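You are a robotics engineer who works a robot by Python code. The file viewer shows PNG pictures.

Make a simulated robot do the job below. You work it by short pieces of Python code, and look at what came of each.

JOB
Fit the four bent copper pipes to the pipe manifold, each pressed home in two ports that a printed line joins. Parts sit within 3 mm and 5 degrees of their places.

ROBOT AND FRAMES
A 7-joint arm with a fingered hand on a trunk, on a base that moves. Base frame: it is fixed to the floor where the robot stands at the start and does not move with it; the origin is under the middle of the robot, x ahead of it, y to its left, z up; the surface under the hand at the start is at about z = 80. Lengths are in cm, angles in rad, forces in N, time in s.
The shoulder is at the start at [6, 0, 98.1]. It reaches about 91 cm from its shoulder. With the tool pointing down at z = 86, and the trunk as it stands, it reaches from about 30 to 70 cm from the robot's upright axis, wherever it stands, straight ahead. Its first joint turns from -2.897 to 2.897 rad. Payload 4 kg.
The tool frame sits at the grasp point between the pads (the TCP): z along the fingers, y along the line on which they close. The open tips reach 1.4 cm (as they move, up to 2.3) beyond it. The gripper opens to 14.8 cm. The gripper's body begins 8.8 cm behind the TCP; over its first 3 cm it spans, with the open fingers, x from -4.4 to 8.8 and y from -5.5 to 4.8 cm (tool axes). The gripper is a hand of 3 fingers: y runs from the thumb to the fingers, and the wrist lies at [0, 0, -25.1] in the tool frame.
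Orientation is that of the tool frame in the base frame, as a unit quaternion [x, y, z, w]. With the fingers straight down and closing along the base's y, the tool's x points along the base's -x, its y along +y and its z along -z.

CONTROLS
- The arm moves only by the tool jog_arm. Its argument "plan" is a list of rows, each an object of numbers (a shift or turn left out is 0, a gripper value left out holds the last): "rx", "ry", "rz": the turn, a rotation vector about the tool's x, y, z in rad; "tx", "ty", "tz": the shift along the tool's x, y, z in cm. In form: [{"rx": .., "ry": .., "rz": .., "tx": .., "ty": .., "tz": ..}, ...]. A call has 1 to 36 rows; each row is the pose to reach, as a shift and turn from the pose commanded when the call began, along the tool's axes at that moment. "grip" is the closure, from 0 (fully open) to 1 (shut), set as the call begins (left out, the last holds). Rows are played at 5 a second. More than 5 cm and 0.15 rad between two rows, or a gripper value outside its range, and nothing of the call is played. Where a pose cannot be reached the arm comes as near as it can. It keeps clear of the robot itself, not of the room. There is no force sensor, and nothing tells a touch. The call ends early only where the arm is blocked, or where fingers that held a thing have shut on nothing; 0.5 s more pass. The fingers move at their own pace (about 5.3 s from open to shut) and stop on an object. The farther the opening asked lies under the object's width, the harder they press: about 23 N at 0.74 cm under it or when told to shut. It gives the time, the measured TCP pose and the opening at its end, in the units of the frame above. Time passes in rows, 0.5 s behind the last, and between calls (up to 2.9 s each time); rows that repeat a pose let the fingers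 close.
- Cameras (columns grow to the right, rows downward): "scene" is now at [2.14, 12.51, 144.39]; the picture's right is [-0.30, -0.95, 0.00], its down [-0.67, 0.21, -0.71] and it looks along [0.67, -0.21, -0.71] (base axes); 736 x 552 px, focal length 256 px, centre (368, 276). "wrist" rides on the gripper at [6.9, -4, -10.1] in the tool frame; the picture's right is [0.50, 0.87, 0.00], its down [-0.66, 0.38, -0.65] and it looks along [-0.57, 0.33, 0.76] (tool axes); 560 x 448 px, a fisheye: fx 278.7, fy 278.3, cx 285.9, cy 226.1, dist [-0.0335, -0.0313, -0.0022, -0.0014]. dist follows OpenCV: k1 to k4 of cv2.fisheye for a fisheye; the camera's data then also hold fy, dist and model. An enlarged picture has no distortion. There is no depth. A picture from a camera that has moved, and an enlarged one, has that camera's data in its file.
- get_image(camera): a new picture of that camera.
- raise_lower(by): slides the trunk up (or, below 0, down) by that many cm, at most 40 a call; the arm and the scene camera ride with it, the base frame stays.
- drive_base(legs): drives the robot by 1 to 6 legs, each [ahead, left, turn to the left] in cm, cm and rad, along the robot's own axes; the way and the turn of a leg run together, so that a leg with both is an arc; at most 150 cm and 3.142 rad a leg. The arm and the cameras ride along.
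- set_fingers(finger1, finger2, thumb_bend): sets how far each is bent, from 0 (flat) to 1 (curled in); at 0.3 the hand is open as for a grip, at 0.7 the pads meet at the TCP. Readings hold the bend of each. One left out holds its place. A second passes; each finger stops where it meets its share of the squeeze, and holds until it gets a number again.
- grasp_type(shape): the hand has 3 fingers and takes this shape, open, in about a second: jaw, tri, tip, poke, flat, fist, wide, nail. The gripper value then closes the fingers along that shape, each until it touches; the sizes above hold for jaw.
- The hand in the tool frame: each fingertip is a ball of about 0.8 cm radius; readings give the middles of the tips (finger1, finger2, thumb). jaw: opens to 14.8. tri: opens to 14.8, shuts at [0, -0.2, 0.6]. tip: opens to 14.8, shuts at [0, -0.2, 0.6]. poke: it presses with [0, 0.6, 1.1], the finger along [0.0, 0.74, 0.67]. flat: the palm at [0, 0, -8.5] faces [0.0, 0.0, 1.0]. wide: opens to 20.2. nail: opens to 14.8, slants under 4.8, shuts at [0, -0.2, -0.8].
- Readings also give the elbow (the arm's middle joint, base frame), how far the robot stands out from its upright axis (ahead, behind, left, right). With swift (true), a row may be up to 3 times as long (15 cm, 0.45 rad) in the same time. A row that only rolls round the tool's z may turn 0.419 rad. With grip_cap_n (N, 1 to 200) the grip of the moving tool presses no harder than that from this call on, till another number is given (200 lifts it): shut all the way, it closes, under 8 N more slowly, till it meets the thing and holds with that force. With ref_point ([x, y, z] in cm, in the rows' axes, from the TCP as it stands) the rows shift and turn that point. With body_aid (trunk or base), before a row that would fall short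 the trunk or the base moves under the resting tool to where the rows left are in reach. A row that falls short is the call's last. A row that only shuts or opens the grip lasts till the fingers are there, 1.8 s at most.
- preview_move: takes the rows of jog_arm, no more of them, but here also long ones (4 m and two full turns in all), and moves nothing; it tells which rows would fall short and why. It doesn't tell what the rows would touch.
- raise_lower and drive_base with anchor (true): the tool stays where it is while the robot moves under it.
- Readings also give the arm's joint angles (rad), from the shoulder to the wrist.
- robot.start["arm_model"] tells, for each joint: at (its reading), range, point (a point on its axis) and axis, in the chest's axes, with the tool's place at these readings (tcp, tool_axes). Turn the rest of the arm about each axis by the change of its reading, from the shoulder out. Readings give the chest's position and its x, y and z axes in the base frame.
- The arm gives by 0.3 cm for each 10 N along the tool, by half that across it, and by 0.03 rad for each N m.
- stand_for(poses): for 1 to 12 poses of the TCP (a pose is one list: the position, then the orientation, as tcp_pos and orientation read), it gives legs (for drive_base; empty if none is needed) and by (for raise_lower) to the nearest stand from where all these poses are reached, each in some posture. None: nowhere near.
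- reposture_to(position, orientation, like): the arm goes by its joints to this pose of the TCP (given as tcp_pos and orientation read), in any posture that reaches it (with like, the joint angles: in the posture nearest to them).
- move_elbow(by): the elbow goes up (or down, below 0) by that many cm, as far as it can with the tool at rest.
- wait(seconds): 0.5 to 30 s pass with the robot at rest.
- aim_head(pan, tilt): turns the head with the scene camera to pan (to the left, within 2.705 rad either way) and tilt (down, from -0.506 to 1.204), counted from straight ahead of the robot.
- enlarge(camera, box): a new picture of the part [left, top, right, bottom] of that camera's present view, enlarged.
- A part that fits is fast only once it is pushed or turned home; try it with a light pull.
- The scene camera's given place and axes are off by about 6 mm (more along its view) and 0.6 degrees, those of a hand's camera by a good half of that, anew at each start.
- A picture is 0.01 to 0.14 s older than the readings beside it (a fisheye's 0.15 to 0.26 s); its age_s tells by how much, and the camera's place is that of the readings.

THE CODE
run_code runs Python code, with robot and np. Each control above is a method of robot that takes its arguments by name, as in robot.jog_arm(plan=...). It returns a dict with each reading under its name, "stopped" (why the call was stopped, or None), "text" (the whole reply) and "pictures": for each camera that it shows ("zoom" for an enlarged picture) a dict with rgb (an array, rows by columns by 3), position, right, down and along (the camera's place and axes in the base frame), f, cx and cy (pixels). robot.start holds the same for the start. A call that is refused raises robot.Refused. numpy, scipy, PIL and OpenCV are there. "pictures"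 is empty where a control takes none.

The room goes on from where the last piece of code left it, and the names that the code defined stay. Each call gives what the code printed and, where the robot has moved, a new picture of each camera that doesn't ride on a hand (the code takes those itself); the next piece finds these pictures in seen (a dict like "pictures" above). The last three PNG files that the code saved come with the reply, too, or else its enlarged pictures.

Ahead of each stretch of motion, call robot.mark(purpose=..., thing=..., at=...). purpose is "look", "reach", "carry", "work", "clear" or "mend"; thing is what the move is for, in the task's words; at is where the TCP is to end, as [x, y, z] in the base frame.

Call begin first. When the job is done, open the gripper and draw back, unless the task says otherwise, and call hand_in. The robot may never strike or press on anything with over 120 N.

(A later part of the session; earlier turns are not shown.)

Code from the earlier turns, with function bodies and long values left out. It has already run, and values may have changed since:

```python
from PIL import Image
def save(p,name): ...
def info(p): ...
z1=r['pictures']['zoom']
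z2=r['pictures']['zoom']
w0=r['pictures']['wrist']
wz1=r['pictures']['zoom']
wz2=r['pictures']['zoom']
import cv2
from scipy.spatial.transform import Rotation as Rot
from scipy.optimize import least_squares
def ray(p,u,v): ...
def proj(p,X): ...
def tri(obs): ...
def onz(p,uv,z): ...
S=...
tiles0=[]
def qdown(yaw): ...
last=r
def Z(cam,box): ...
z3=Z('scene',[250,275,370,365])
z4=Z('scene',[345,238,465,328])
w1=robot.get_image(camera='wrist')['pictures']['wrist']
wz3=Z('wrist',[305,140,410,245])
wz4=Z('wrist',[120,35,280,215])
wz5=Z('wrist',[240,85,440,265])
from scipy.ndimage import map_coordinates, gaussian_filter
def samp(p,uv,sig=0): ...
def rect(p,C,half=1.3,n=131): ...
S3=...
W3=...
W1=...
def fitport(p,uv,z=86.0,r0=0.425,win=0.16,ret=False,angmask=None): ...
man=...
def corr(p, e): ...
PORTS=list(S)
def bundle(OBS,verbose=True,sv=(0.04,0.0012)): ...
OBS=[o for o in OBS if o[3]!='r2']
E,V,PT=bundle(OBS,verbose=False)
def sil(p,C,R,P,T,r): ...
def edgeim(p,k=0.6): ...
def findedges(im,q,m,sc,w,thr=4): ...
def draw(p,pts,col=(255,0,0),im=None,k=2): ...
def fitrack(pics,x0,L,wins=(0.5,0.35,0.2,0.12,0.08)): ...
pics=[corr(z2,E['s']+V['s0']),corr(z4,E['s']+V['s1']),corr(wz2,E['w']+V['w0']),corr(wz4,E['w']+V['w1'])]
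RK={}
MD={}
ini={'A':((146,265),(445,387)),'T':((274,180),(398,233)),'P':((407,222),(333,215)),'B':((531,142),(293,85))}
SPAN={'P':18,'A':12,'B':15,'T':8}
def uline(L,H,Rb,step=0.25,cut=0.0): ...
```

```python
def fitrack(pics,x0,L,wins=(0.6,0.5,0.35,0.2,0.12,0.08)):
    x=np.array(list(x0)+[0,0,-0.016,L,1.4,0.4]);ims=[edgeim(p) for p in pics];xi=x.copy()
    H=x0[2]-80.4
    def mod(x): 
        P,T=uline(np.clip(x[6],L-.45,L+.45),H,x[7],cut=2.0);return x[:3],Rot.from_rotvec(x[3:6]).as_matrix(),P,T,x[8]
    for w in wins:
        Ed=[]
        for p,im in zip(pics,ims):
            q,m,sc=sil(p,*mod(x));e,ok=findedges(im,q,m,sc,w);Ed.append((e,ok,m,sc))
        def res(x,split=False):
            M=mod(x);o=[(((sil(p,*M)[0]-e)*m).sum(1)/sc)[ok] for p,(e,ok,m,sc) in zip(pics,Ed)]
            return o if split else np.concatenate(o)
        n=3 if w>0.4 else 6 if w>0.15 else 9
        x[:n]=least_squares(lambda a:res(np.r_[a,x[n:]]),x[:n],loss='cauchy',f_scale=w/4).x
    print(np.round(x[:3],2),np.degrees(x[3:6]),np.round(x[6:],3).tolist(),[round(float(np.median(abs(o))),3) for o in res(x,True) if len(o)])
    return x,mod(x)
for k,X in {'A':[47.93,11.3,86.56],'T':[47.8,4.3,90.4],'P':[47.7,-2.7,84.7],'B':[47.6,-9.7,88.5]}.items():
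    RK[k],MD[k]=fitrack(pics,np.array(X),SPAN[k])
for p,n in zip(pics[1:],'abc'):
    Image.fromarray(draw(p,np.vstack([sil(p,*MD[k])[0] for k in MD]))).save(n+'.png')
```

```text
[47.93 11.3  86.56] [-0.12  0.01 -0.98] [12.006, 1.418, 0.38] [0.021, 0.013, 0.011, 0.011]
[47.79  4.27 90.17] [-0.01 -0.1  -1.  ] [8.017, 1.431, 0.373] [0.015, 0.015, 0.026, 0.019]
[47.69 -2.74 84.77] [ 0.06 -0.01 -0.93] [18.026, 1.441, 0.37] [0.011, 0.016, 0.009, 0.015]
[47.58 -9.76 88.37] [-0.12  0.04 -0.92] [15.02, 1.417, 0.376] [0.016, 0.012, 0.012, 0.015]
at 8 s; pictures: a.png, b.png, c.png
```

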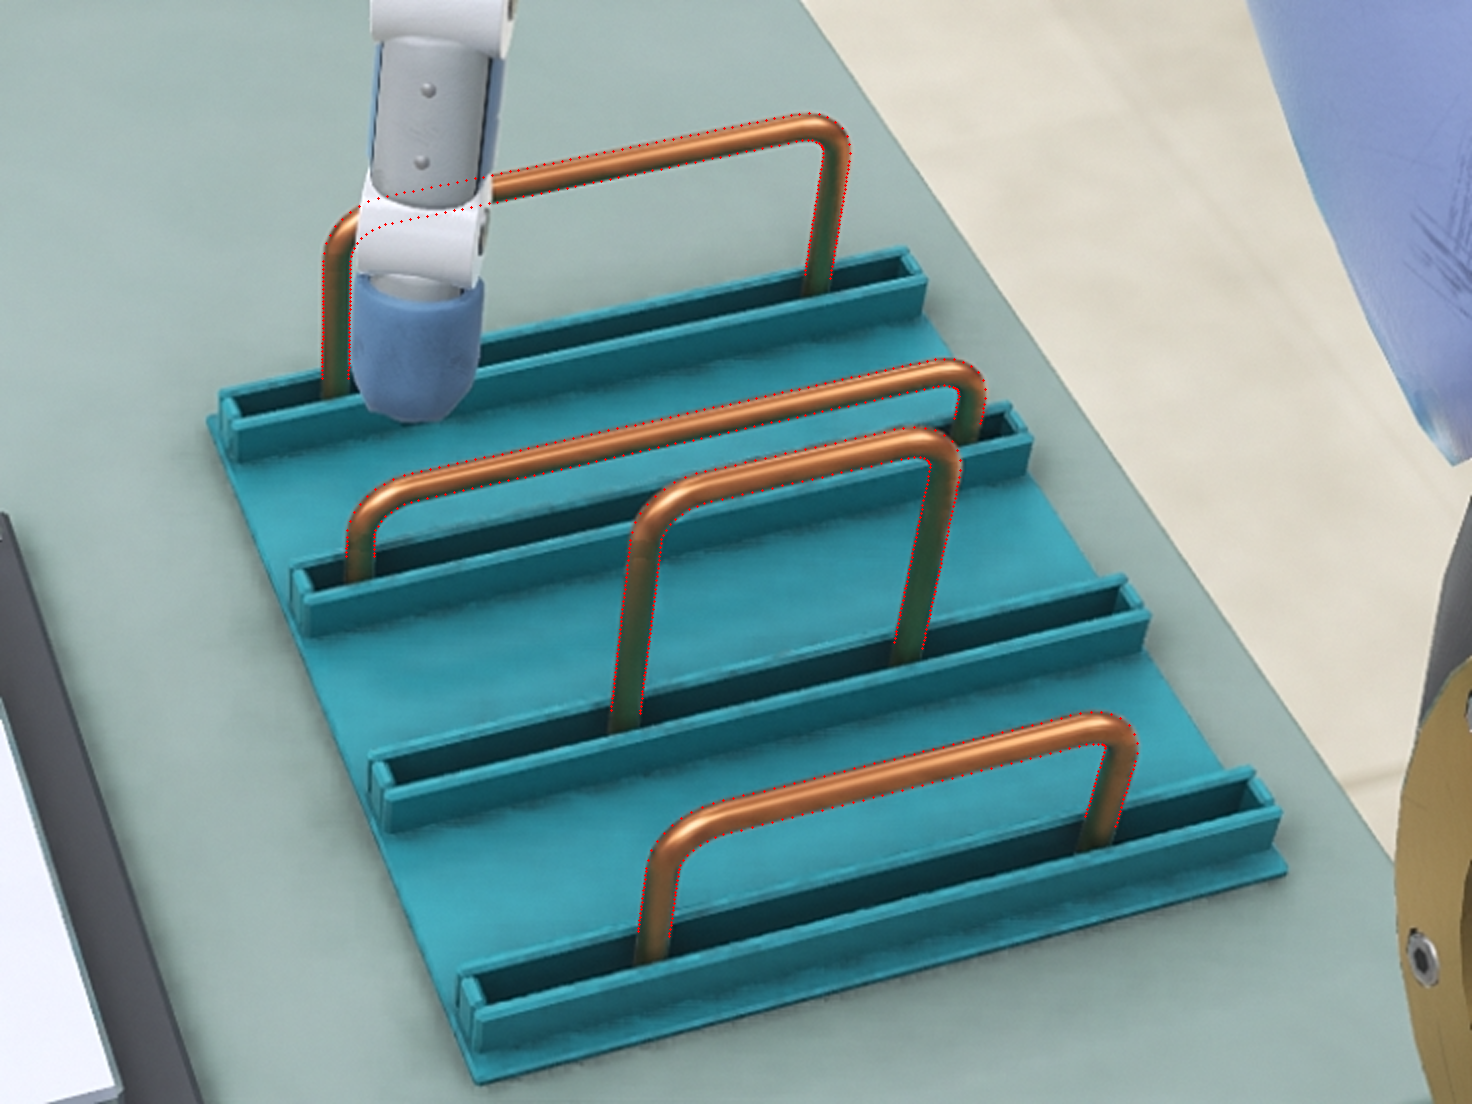

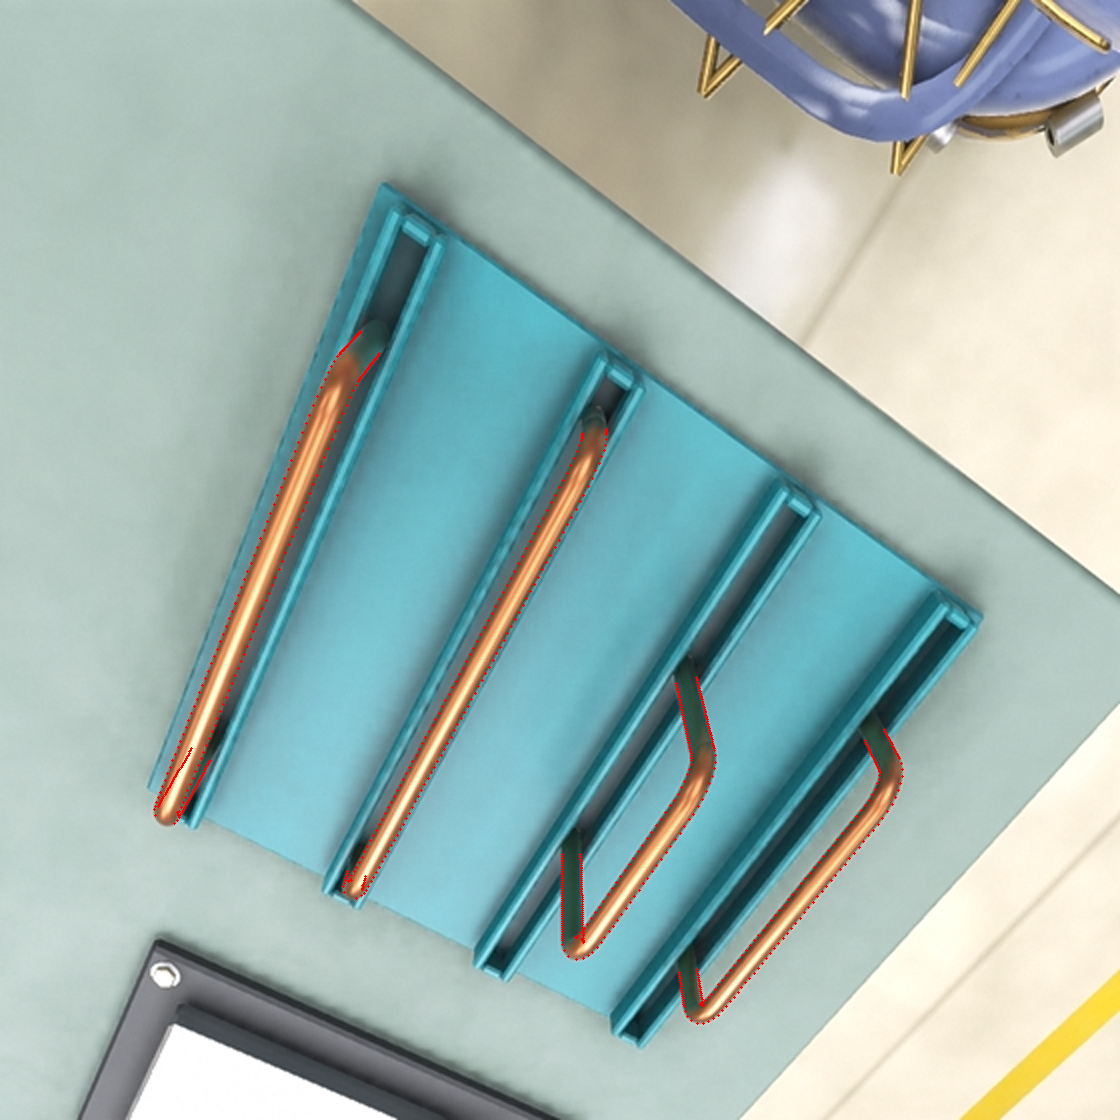

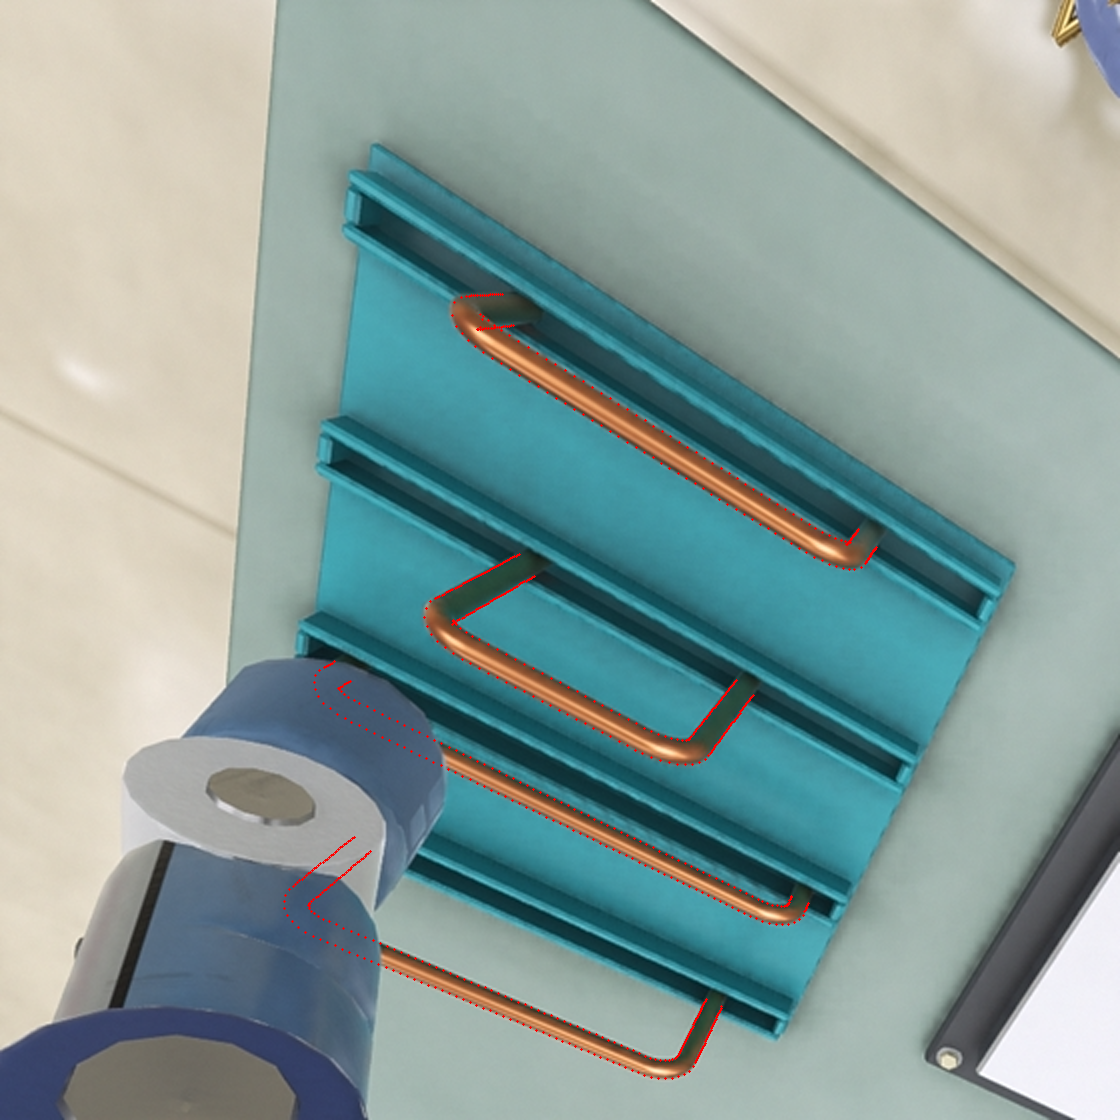

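```python
from scipy.spatial.transform import Slerp
def pose(r=None):
    r=r or last; return np.array(r['tcp_pos'],float),Rot.from_quat(r['orientation'])
def rows_for(poses,ref):
    p0,R0=ref;out=[]
    for p,R in poses:
        t=R0.inv().apply(np.array(p)-p0);w=(R0.inv()*R).as_rotvec()
        out.append(dict(zip(['tx','ty','tz','rx','ry','rz'],[float(a) for a in np.r_[t,w]])))
    return out
def ease(n,a=0.25):
    t=(np.arange(n)+0.5)/n;v=np.minimum(1,np.minimum(t,1-t)/a);return np.cumsum(v)/v.sum()
def bez(ctrl,s):
    c=np.array(ctrl,float);u=np.linspace(0,1,400);from math import comb
    n=len(c)-1;B=sum(comb(n,i)*((1-u)**(n-i)*u**i)[:,None]*c[i] for i in range(n+1))
    d=np.r_[0,np.cumsum(np.linalg.norm(np.diff(B,axis=0),axis=1))]+np.arange(400)*1e-9
    return np.stack([np.interp(s*d[-1],d,B[:,k]) for k in range(3)],1)
def brief(r):
    p,R=pose(r);print('t',r['time_s'],'tcp',p,'vs cmd',p-CMD[0],np.degrees((R*CMD[1].inv()).as_rotvec()),'gap',r['finger_gap'],'bend',r['bend'],'tips',r['fingertips'],'stopped',r['stopped'])
    print('   joints',r['joint angles'],'chest',r['chest position'],{k:v for k,v in r.items() if k not in robot.start})
def play(poses,**kw):
    global last,CMD
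    r=robot.jog_arm(plan=rows_for(poses,CMD),**kw);last=r;CMD=(np.array(poses[-1][0],float),poses[-1][1]);brief(r);return r
def path(ctrl,R1,n,turn=(0,1)):
    s=ease(n);P=bez([CMD[0]]+list(ctrl),s);sl=Slerp([0,1],Rot.concatenate([CMD[1],R1]))
    return [(p,sl(float(np.clip((a-turn[0])/(turn[1]-turn[0]),0,1)))) for p,a in zip(P,s)]
CMD=pose()
YAW=np.radians(-0.93);Rg=qdown(YAW)
tgt=np.array([47.69,-3.14,93.0])
pl=path([[49,-1.5,108],tgt],Rg,18)
print(robot.preview_move(plan=rows_for(pl+[(tgt-[0,0,8],Rg)],CMD))['text'])
robot.mark(purpose='reach',thing='lowest, longest copper pipe (P)',at=[47.69,-3.14,85.6])
play(pl,grip=0.73)
w2=robot.get_image(camera='wrist')['pictures']['wrist'];save(w2,'a.png')
z5=Z('scene',[345,215,475,325]);save(z5,'b.png')
wz6=Z('wrist',[130,20,430,320]);save(wz6,'c.png')
```

```text
every row is in reach
fingertips at the last pose, as now bent (base frame): [[54.7, -7.3, 84.3], [40.5, -7.1, 84.3], [47.8, 5.1, 84.3]]
t 11.9 tcp [47.66 -3.2  92.95] vs cmd [-0.03 -0.06 -0.05] [ 0.11 -0.34  0.01] gap 3.93 bend [0.59, 0.59, 0.59] tips [[2.38, 1.38, 0.59], [-2.42, 1.42, 0.62], [0.03, -2.74, 0.65]] stopped None
   joints [-0.014, 0.632, -0.517, 1.293, 0.311, 1.3, -0.489] chest [63.51, 53.84, 98.07] {"joints allow a turn about the tool's z of": [3.84, -2.793]}
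at 12 s; pictures: scene, a.png, b.png, c.png
```

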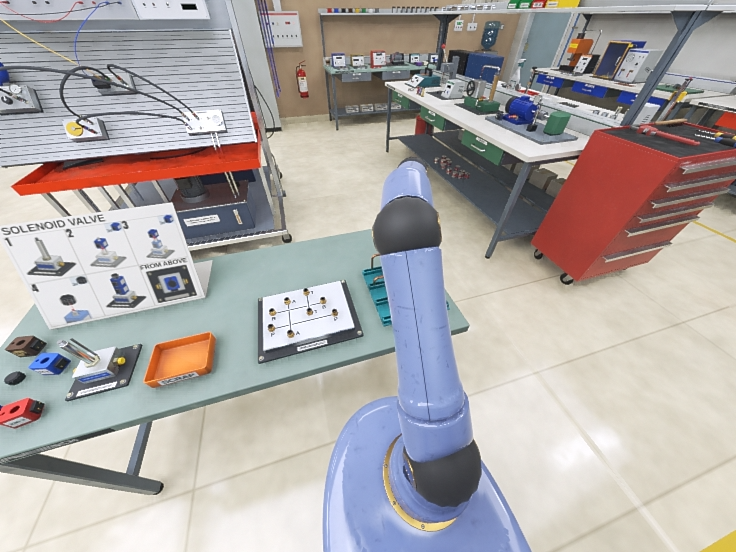

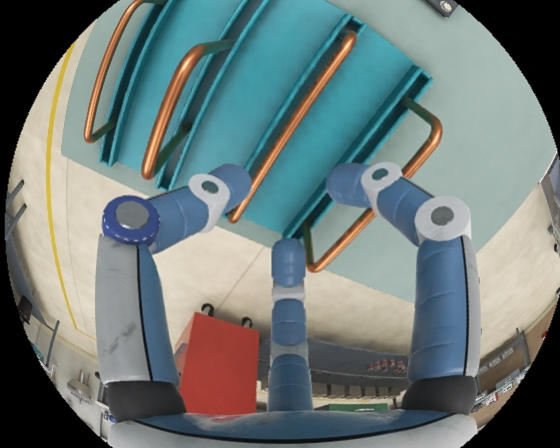

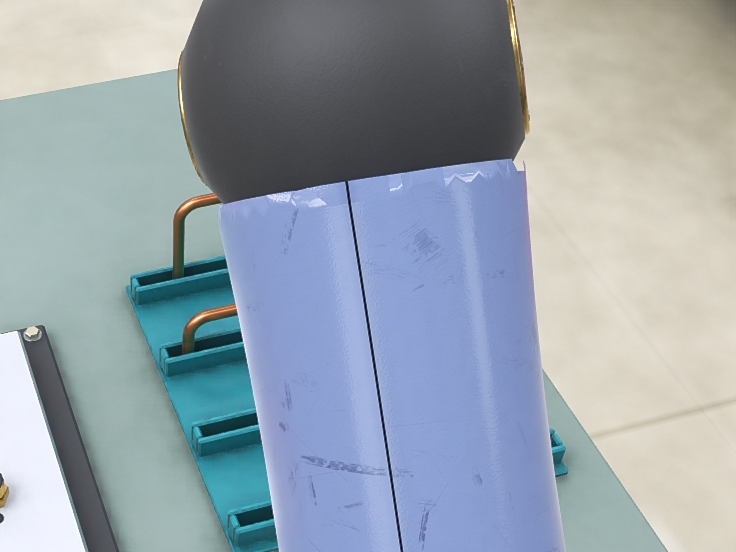

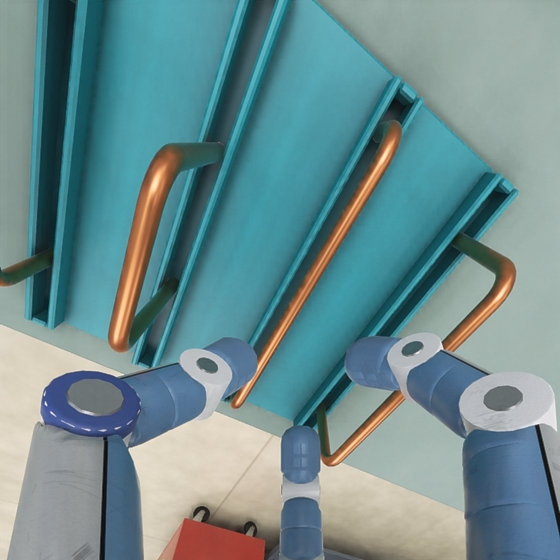

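```python
def totool(p,r=None):
    t,R=pose(r);q=dict(p);q['position']=R.inv().apply(p['position']-t)
    for k in('right','down','along'): q[k]=R.inv().apply(p[k])
    return q
print(info(totool(w2)))
q=totool(corr(w2,E['w']))
def onx(q,uv,x):
    o,d=ray(q,*uv);return o+d*(x-o[0])/d[0]
for n,uv,x in [('knuckle',(131,214),0.95),('knuckle rim',(103,216),0.9),('knuckle rim',(159,218),0.9),('distal',(210,186),0.85),('distal rim',(189,186),0.8),('tip end',(251,182),0),('base',(143,395),0),('prox out',(96,300),0)]:
    print(n,onx(q,uv,x))
tips=np.array(last['fingertips']);print(proj(q,tips))
pc=corr(wz6,E['w'])
im=draw(pc,np.vstack([sil(pc,*MD[k])[0] for k in MD]))
qt=totool(pc)
def ballsil(q,c,r):
    v=c-q['position'];v/=np.linalg.norm(v);a=np.cross(v,[0,1,0.1]);a/=np.linalg.norm(a);b=np.cross(v,a);t=np.linspace(0,6.28,50)
    return proj(q,c+r*(np.outer(np.cos(t),a)+np.outer(np.sin(t),b)))
for c in tips: draw(qt,ballsil(qt,c,0.8),(255,255,0),im)
Image.fromarray(im).save('a.png')
```

```text
{'position': array([  6.93,  -3.95, -10.05]), 'right': array([0.5 , 0.87, 0.  ]), 'down': array([-0.65,  0.38, -0.65]), 'along': array([-0.57,  0.33,  0.76]), 'f': 278.7, 'cx': 285.9, 'cy': 226.1, 'fy': 278.3, 'dist': array([-0.03, -0.03, -0.  , -0.  ]), 'model': 'fisheye', 'age_s': 0.178}
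knuckle [ 0.95 -5.7  -4.43]
knuckle rim [ 0.9  -6.43 -4.9 ]
knuckle rim [ 0.9  -4.9  -4.07]
distal [ 0.85 -3.81 -1.51]
distal rim [ 0.8  -4.51 -1.95]
tip end [ 0.   -2.04  1.36]
base [ 0.   -3.9  -8.83]
prox out [-0.   -5.72 -6.88]
[[341.94 184.55]
 [288.46 250.25]
 [235.76 183.34]]
at 12 s; pictures: a.png
```

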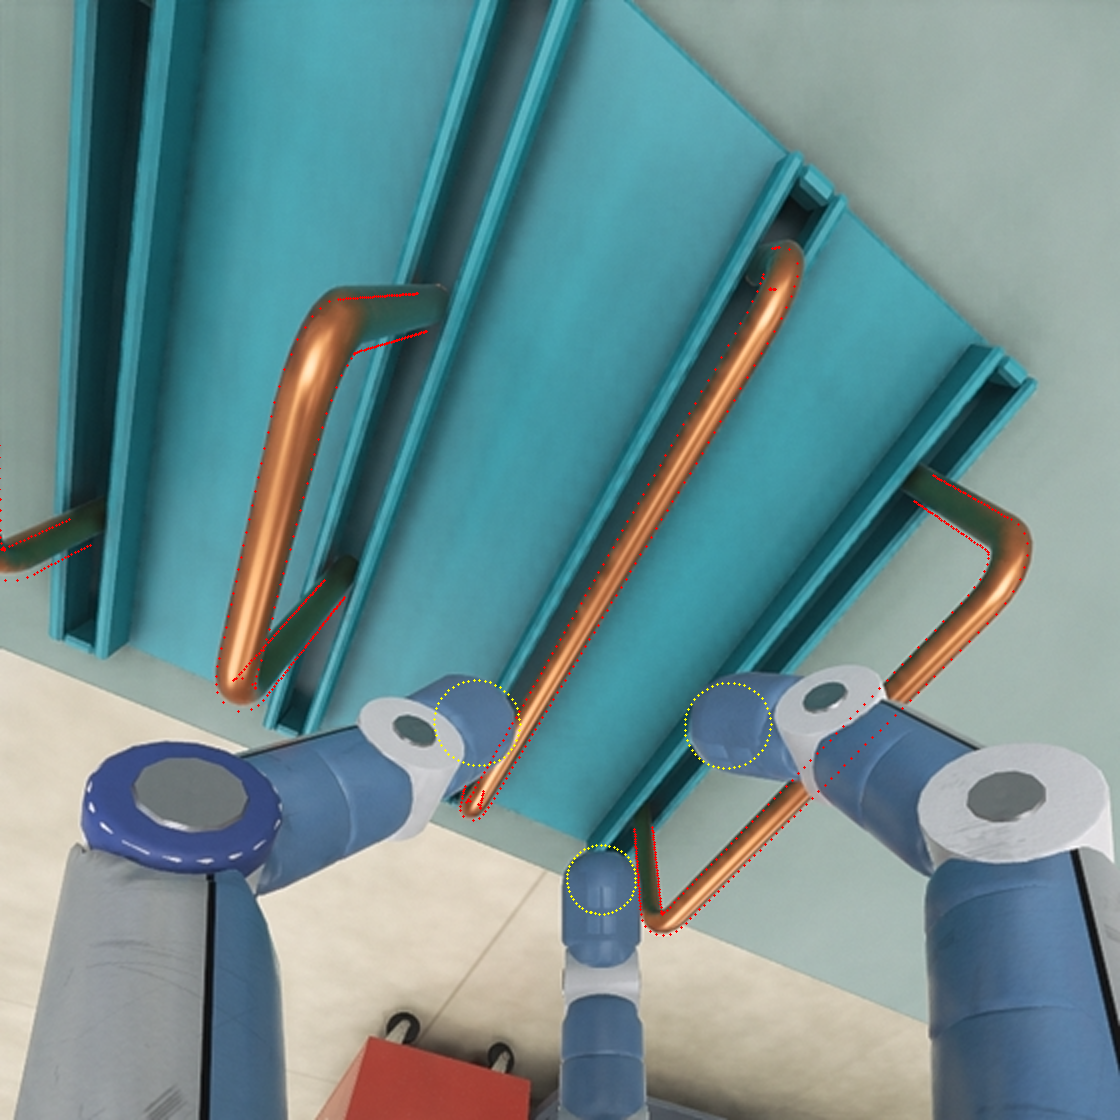

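```python
RPICS=[('s',z2),('s',z4),('w',wz2),('w',wz4),('w',wz6)]+[('w',t) for t in tiles0[:4]]
RPICS+=[('w',Z('wrist',b)) for b in([70,0,250,190],[215,10,375,230],[290,70,460,280])]
RKP={k:np.r_[RK[k][:3],RK[k][5]] for k in RK}
PAIR={'P':('Pf','Pn'),'B':('Bf','Bn'),'A':('Al','Ar'),'T':('Tl','Tr')}
def rackmod(k,a,r=0.39,Rb=1.4):
    P,T=UL[k];return a[:3],Rot.from_rotvec([0,0,a[3]]).as_matrix(),P,T,r
UL={k:uline(SPAN[k],RK[k][2]-80.4,1.4,cut=2.0) for k in RK}
def bundle2(wins=(0.25,0.12,0.08)):
    global E,PT,RKP
    names=sorted(PT);ks=list(RKP);groups={}
    for o in OBS: groups.setdefault(id(o[2]),[]).append(o)
    pi=[names.index(k) for k in PORTS];ims=[edgeim(p) for c,p in RPICS]
    x=np.r_[E['s'],E['w'],np.ravel([RKP[k] for k in ks]),np.ravel([PT[n] for n in names]),np.full(len(RPICS),0.385)]
    def un(x): return {'s':x[:6],'w':x[6:12]},dict(zip(ks,x[12:28].reshape(4,4))),x[28:28+3*len(names)].reshape(-1,3),x[28+3*len(names):]
    def allsil(q,A,r):
        o=[sil(q,*rackmod(k,A[k],r)) for k in ks if k not in q.get('gone','')];return [np.concatenate([a[i] for a in o]) for i in range(3)]
    for w in wins:
        Ee,A,X,rr=un(x);Ed=[]
        for (c,p),im,r in zip(RPICS,ims,rr):
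            q,m,sc=allsil(corr(p,Ee[c]),A,r);e,ok=findedges(im,q,m,sc,w,6);Ed.append((e,ok,m,sc))
        def res(x,split=False):
            Ee,A,X,rr=un(x);out=[]
            for g in groups.values():
                vid,cam,p=g[0][:3]
                out.append(((proj(corr(p,Ee[cam]),X[[names.index(o[3]) for o in g]])-np.array([o[4] for o in g]))/np.array([[o[5]] for o in g])).ravel())
            for (c,p),(e,ok,m,sc),r in zip(RPICS,Ed,rr):
                out.append((((allsil(corr(p,Ee[c]),A,r)[0]-e)*m).sum(1)/np.hypot(0.8,0.02*sc))[ok])
            if split: return [round(float(np.median(abs(o))),2) for o in out]
            out+=[Ee['s']/np.array([.4,.4,.7,.007,.007,.007]),Ee['w']/np.array([.22,.22,.4,.004,.004,.004]),(X[pi,2]-X[pi,2].mean())/0.003,(rr-0.385)/0.05,
                  np.array([np.linalg.norm(X[names.index(a)]-X[names.index(b)])-SPAN[k] for k,(a,b) in PAIR.items()])/0.02]
            return np.concatenate(out)
        s=least_squares(res,x,x_scale='jac',loss='cauchy',f_scale=1,max_nfev=15);x=s.x
    E,RKP,X,rr=un(x);PT=dict(zip(names,X));sd=un(np.sqrt(np.abs(np.diag(np.linalg.pinv(s.jac.T@s.jac)))))
    print(res(x,True),rr)
    for c in 'sw': print(c,E[c][:3],np.degrees(E[c][3:]),'sd',sd[0][c][:3],np.degrees(sd[0][c][3:]))
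    for k in ks: print(k,RKP[k][:3],np.degrees(RKP[k][3]).round(2))
    for k,(a,b) in PAIR.items():
        d=PT[a]-PT[b];print(k,PT[a],PT[b],np.linalg.norm(d).round(3),np.degrees(np.arctan2(d[1],d[0])).round(2))
import time;t0=time.time();bundle2();print(time.time()-t0)
pc=corr(wz6,E['w'])
im=draw(pc,np.vstack([sil(pc,*rackmod(k,RKP[k]))[0] for k in MD]))
qt=totool(pc)
for c in tips: draw(qt,ballsil(qt,c,0.8),(255,255,0),im)
Image.fromarray(im).save('a.png')
```

```text
[0.49, 2.42, 0.25, 0.61, 0.6, 0.55, 0.08, 0.11, 0.32, 0.34, 0.32, 0.32, 0.25, 0.44, 0.46, 0.32, 0.39, 0.35, 0.31, 0.48, 0.51, 0.55] [0.37 0.38 0.37 0.37 0.38 0.37 0.38 0.38 0.39 0.38 0.38 0.38]
s [-0.33 -0.41 -0.72] [-0.33  0.05  0.21] sd [0.03 0.41 0.42] [0.02 0.02 0.02]
w [-0.31  0.24  0.11] [0.47 0.24 0.25] sd [0.01 0.38 0.45] [0.02 0.01 0.02]
A [47.98 11.29 86.85] -1.16
T [47.85  4.28 90.47] -1.12
P [47.7  -2.72 85.06] -1.13
B [47.55 -9.74 88.63] -1.12
P [89.88  5.51 85.22] [71.88  5.85 85.22] 17.995 -1.07
B [89.28  0.02 85.22] [74.29  0.31 85.22] 14.994 -1.1
A [84.94  9.11 85.22] [84.72 -2.89 85.22] 12.001 88.96
T [78.84  3.23 85.22] [78.7  -4.77 85.22] 8.0 88.97
22.992263793945312
at 12 s; pictures: a.png
```

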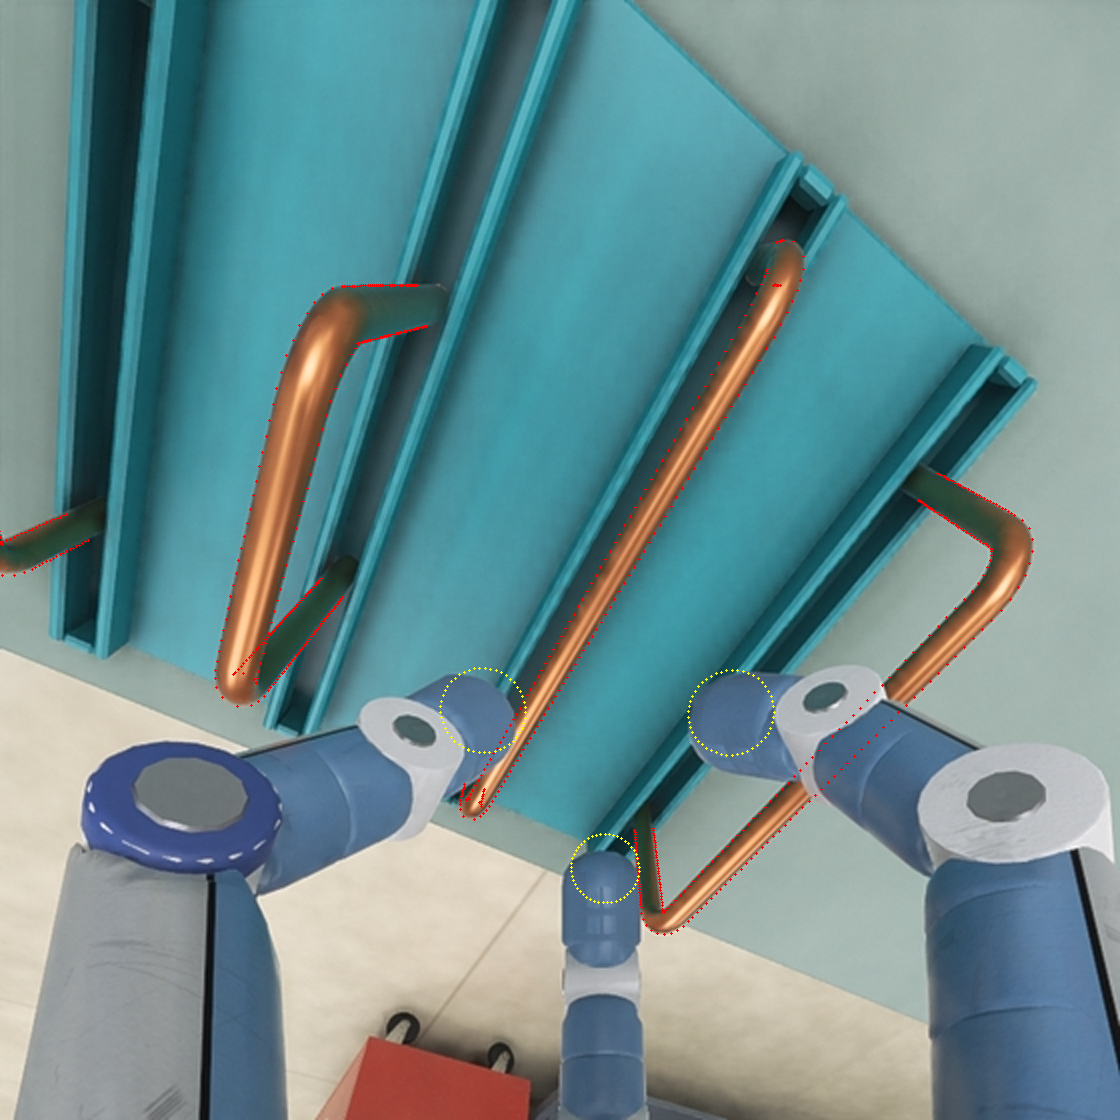

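```python
wt=Z('wrist',[205,135,375,305])
def shiftcam(p,dz):
    q=dict(p);q['position']=p['position']+np.array([0,0,dz]);return q
im=None
for dz,col in[(-0.15,(255,0,0)),(-0.3,(255,255,0)),(-0.45,(0,255,0))]:
    qt=totool(shiftcam(corr(wt,E['w']),dz))
    for a in(30,150,270): im=draw(qt,ballsil(qt,np.array([2.765*np.cos(np.radians(a)),2.765*np.sin(np.radians(a)),0.62]),0.8),col,im)
Image.fromarray(im).save('a.png')
print(totool(corr(wt,E['w']))['position'],{k:PT[k] for k in PT if k not in PORTS})
```

```text
[  6.55  -4.09 -10.12] {'b0': array([66.46, 13.  , 81.81]), 'b1': array([66.06, -8.  , 81.8 ]), 'b2': array([93.11, -8.59, 81.72]), 'b3': array([93.45, 12.59, 81.87]), 'c0': array([67.53, 11.75, 83.18]), 'c1': array([67.18, -6.94, 83.32]), 'c2': array([91.96, -7.36, 83.42]), 'c3': array([92.36, 11.46, 83.29]), 'r0': array([37.05, 12.88, 80.75]), 'r1': array([ 36.68, -10.98,  80.71]), 'r3': array([58.95, 12.5 , 80.65])}
at 12 s; pictures: a.png
```

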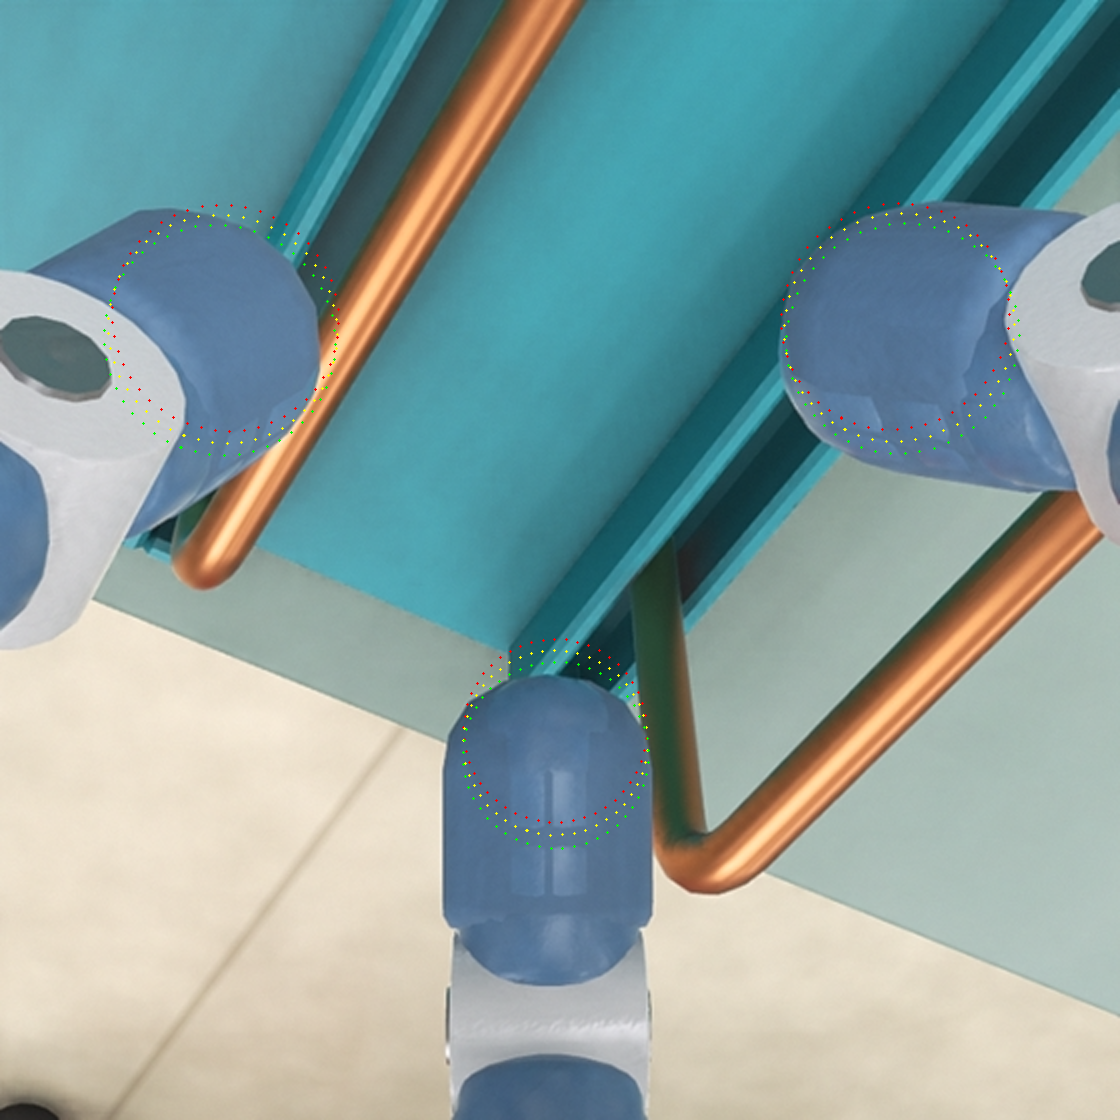

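```python
DZ=-0.33
def Mof(p):
    M=np.stack([p['right'],p['down'],p['along']],1);U,_,Vt=np.linalg.svd(M);return U@Vt
E['w']=E['w'].copy();E['s']=E['s'].copy()
E['w'][:3]+=Mof(w1).T@np.array([0,0,DZ]);E['s'][:3]+=Mof(z3).T@np.array([0,0,DZ])
PT={k:v+np.array([0,0,DZ]) for k,v in PT.items()};RKP={k:v+np.array([0,0,DZ,0]) for k,v in RKP.items()}
# tool pose from the (noise-free) wrist camera pose
Mt=Rot.from_quat([0,1,0,0]).as_matrix().T@Mof(w0); ct=np.array([6.9,-3.985,-10.05])
def toolpose(p):
    R=Mof(p)@Mt.T;return p['position']-R@ct,Rot.from_matrix(R)
t,R=toolpose(w2);print(t,np.degrees((R*CMD[1].inv()).as_rotvec()))
YAW=np.radians(-1.1);Rg=qdown(YAW)
def grasp_pose(k): return RKP[k][:3]-Rg.apply([0,-0.42,0.62])
g=grasp_pose('P');print(g)
play(path([g],Rg,6),grip=0.8)
w3=robot.get_image(camera='wrist')['pictures']['wrist'];save(w3,'a.png')
t,R=toolpose(w3);print(t,np.degrees((R*CMD[1].inv()).as_rotvec()),'bar in tool',R.inv().apply(RKP['P'][:3]-t))
pz=Z('wrist',[130,0,430,300]);pc=corr(pz,E['w'])
Image.fromarray(draw(pc,np.vstack([sil(pc,*rackmod(k,RKP[k]))[0] for k in MD]))).save('b.png')
```

```text
[47.67 -3.23 92.96] [ 0.13 -0.26  0.03]
[47.69 -3.14 85.35]
t 13.6 tcp [47.57 -2.96 85.26] vs cmd [-0.12  0.18 -0.09] [-0.   -0.34  0.18] gap 2.96 bend [0.62, 0.62, 0.62] tips [[1.88, 1.19, 0.61], [-1.91, 1.09, 0.57], [-0.02, -2.26, 0.59]] stopped None
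   joints [-0.026, 0.707, -0.515, 1.419, 0.37, 1.115, -0.538] chest [63.45, 53.92, 98.06] {"joints allow a turn about the tool's z of": [4.014, -3.316]}
[47.65 -3.1  85.33] [ 0.08 -0.31  0.25] bar in tool [ 0.05 -0.37  0.6 ]
at 14 s; pictures: scene, a.png, b.png
```

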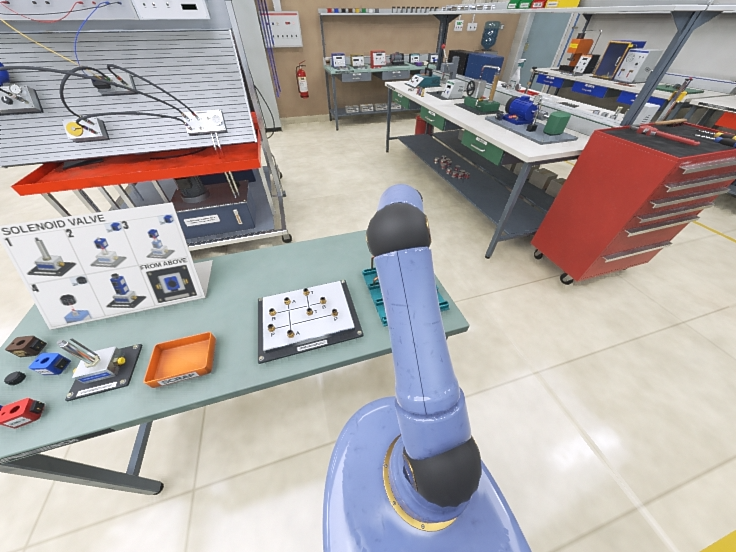

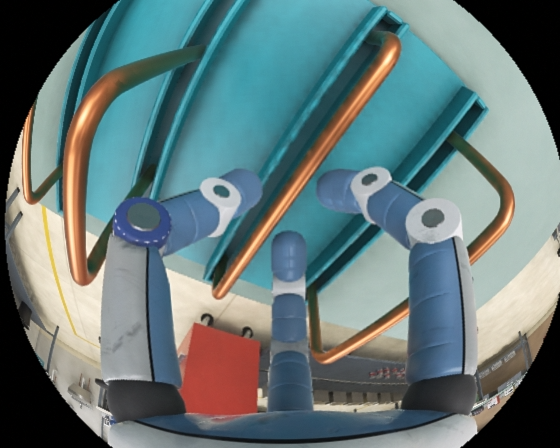

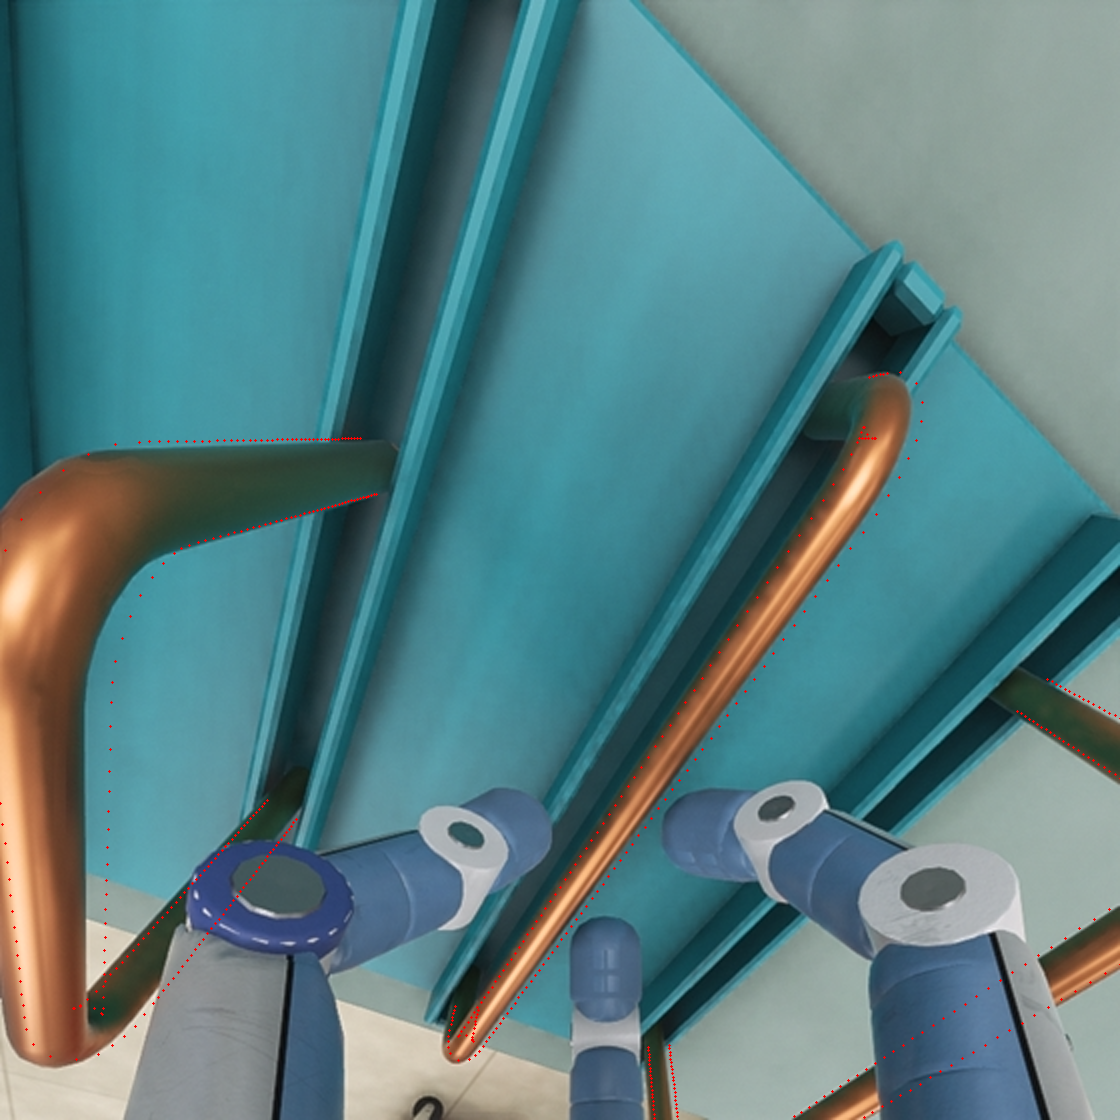

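```python
pz3=pz
play([CMD]*4,grip=1.0)
w4=robot.get_image(camera='wrist')['pictures']['wrist'];save(w4,'a.png')
t,R=toolpose(w4);print(t,np.degrees((R*CMD[1].inv()).as_rotvec()),'bar in tool',R.inv().apply(RKP['P'][:3]-t))
pz=Z('wrist',[130,0,430,300]);pc=corr(pz,E['w'])
Image.fromarray(draw(pc,np.vstack([sil(pc,*rackmod(k,RKP[k]))[0] for k in MD]))).save('b.png')
```

```text
t 15.7 tcp [47.59 -3.16 85.11] vs cmd [-0.1  -0.02 -0.24] [-0.   -0.34  0.18] gap 1.14 bend [0.71, 0.71, 0.66] tips [[0.39, 0.47, 0.39], [-0.53, 0.42, 0.28], [0.0, -1.36, 0.49]] stopped None
   joints [-0.026, 0.709, -0.515, 1.419, 0.37, 1.115, -0.538] chest [63.45, 53.91, 98.06] {"joints allow a turn about the tool's z of": [4.014, -3.316]}
[47.71 -3.14 85.19] [ 0.07 -0.31  0.28] bar in tool [-0.02 -0.42  0.46]
at 16 s; pictures: scene, a.png, b.png
```

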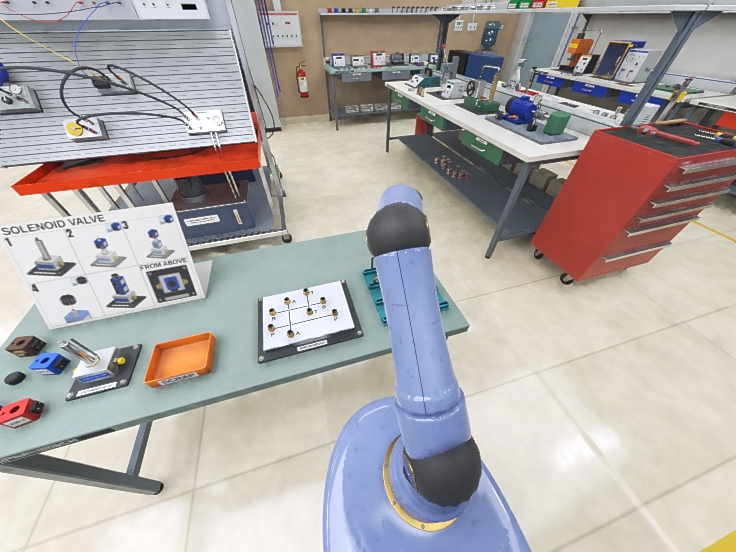

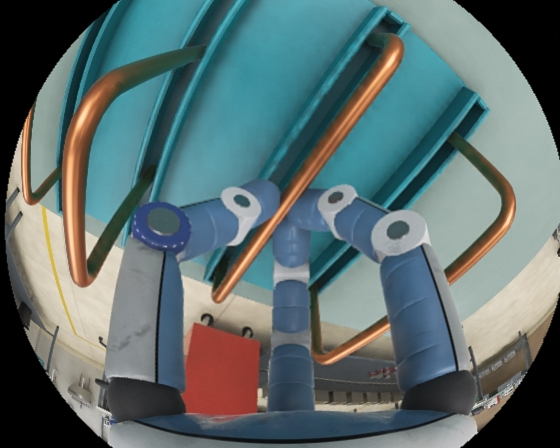

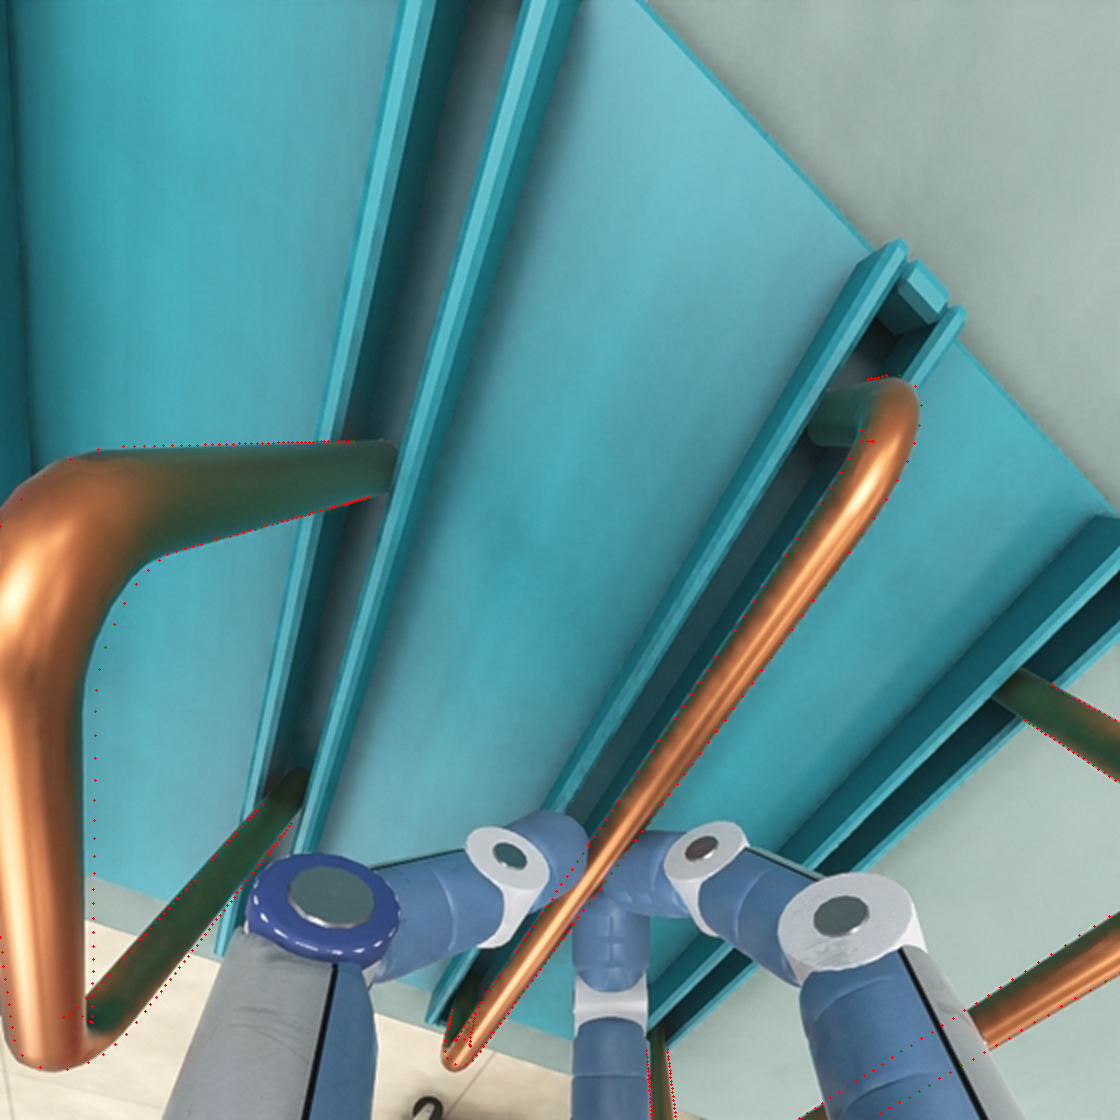

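```python
HP={'P':4.4,'A':6.2,'B':8.0,'T':9.8}
def fitpipe(pics,k,C,R,wins=(0.3,0.2,0.12,0.06),cut=0.3,r=0.385,thr=4,verbose=True,kk=0.6):
    P,T=uline(SPAN[k],HP[k],1.4,step=0.15,cut=cut);ims=[edgeim(p,kk) for p in pics];x=np.r_[C,0,0,0.]
    def mod(x): return x[:3],(Rot.from_rotvec(x[3:6])*R).as_matrix(),P,T,r
    for w in wins:
        Ed=[]
        for p,im in zip(pics,ims):
            q,m,sc=sil(p,*mod(x));e,ok=findedges(im,q,m,sc,w,thr);Ed.append((e,ok,m,sc))
        def res(x,split=False):
            M=mod(x);o=[(((sil(p,*M)[0]-e)*m).sum(1)/sc)[ok] for p,(e,ok,m,sc) in zip(pics,Ed)]
            return o if split else np.concatenate(o)
        x=least_squares(res,x,loss='cauchy',f_scale=w/4).x
    M=mod(x);R1=Rot.from_matrix(M[1])
    if verbose: print('pipe',k,x[:3],'euler xyz',R1.as_euler('xyz',degrees=True),[(len(o),round(float(np.median(abs(o))),3)) for o in res(x,True) if len(o)])
    return x[:3],R1,M
tl=[corr(Z('wrist',b),E['w']) for b in([310,15,430,135],[240,110,370,240],[190,200,310,320])]
C,R1,M=fitpipe(tl,'P',RKP['P'][:3],Rot.from_rotvec([0,0,YAW]),cut=1.5)
print('in tool',R.inv().apply(C-t))
for k in 'TB': fitpipe([pc],k,RKP[k][:3],Rot.from_rotvec([0,0,YAW]),cut=2);print(RKP[k])
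C3,_,_=fitpipe([corr(pz3,E['w'])],'P',RKP['P'][:3],Rot.from_rotvec([0,0,YAW]),cut=1.5);t3,R3=toolpose(w3);print('before, in tool',R3.inv().apply(C3-t3))
wt=Z('wrist',[240,160,340,260]);qt=corr(wt,E['w']);im=None
for c in last['fingertips']: im=draw(qt,ballsil(qt,t+R.apply(c),0.8),(255,255,0),im)
Image.fromarray(draw(qt,sil(qt,*M)[0],im=im)).save('a.png')
```

```text
pipe P [47.57 -2.63 85.03] euler xyz [-1.71 -0.47 -0.91] [(60, 0.004), (79, 0.004), (121, 0.004)]
in tool [-0.15 -0.51  0.16]
pipe T [47.78  4.34 90.19] euler xyz [-0.05 -0.39 -1.23] [(323, 0.006)]
[47.85  4.28 90.14 -0.02]
pipe B [47.53 -9.66 88.37] euler xyz [ 0.48 -0.24 -0.84] [(144, 0.005)]
[47.55 -9.74 88.3  -0.02]
pipe P [47.44 -2.76 84.32] euler xyz [-8.78 -1.05 -0.7 ] [(252, 0.005)]
before, in tool [-0.22 -0.33  1.01]
at 16 s; pictures: a.png
```

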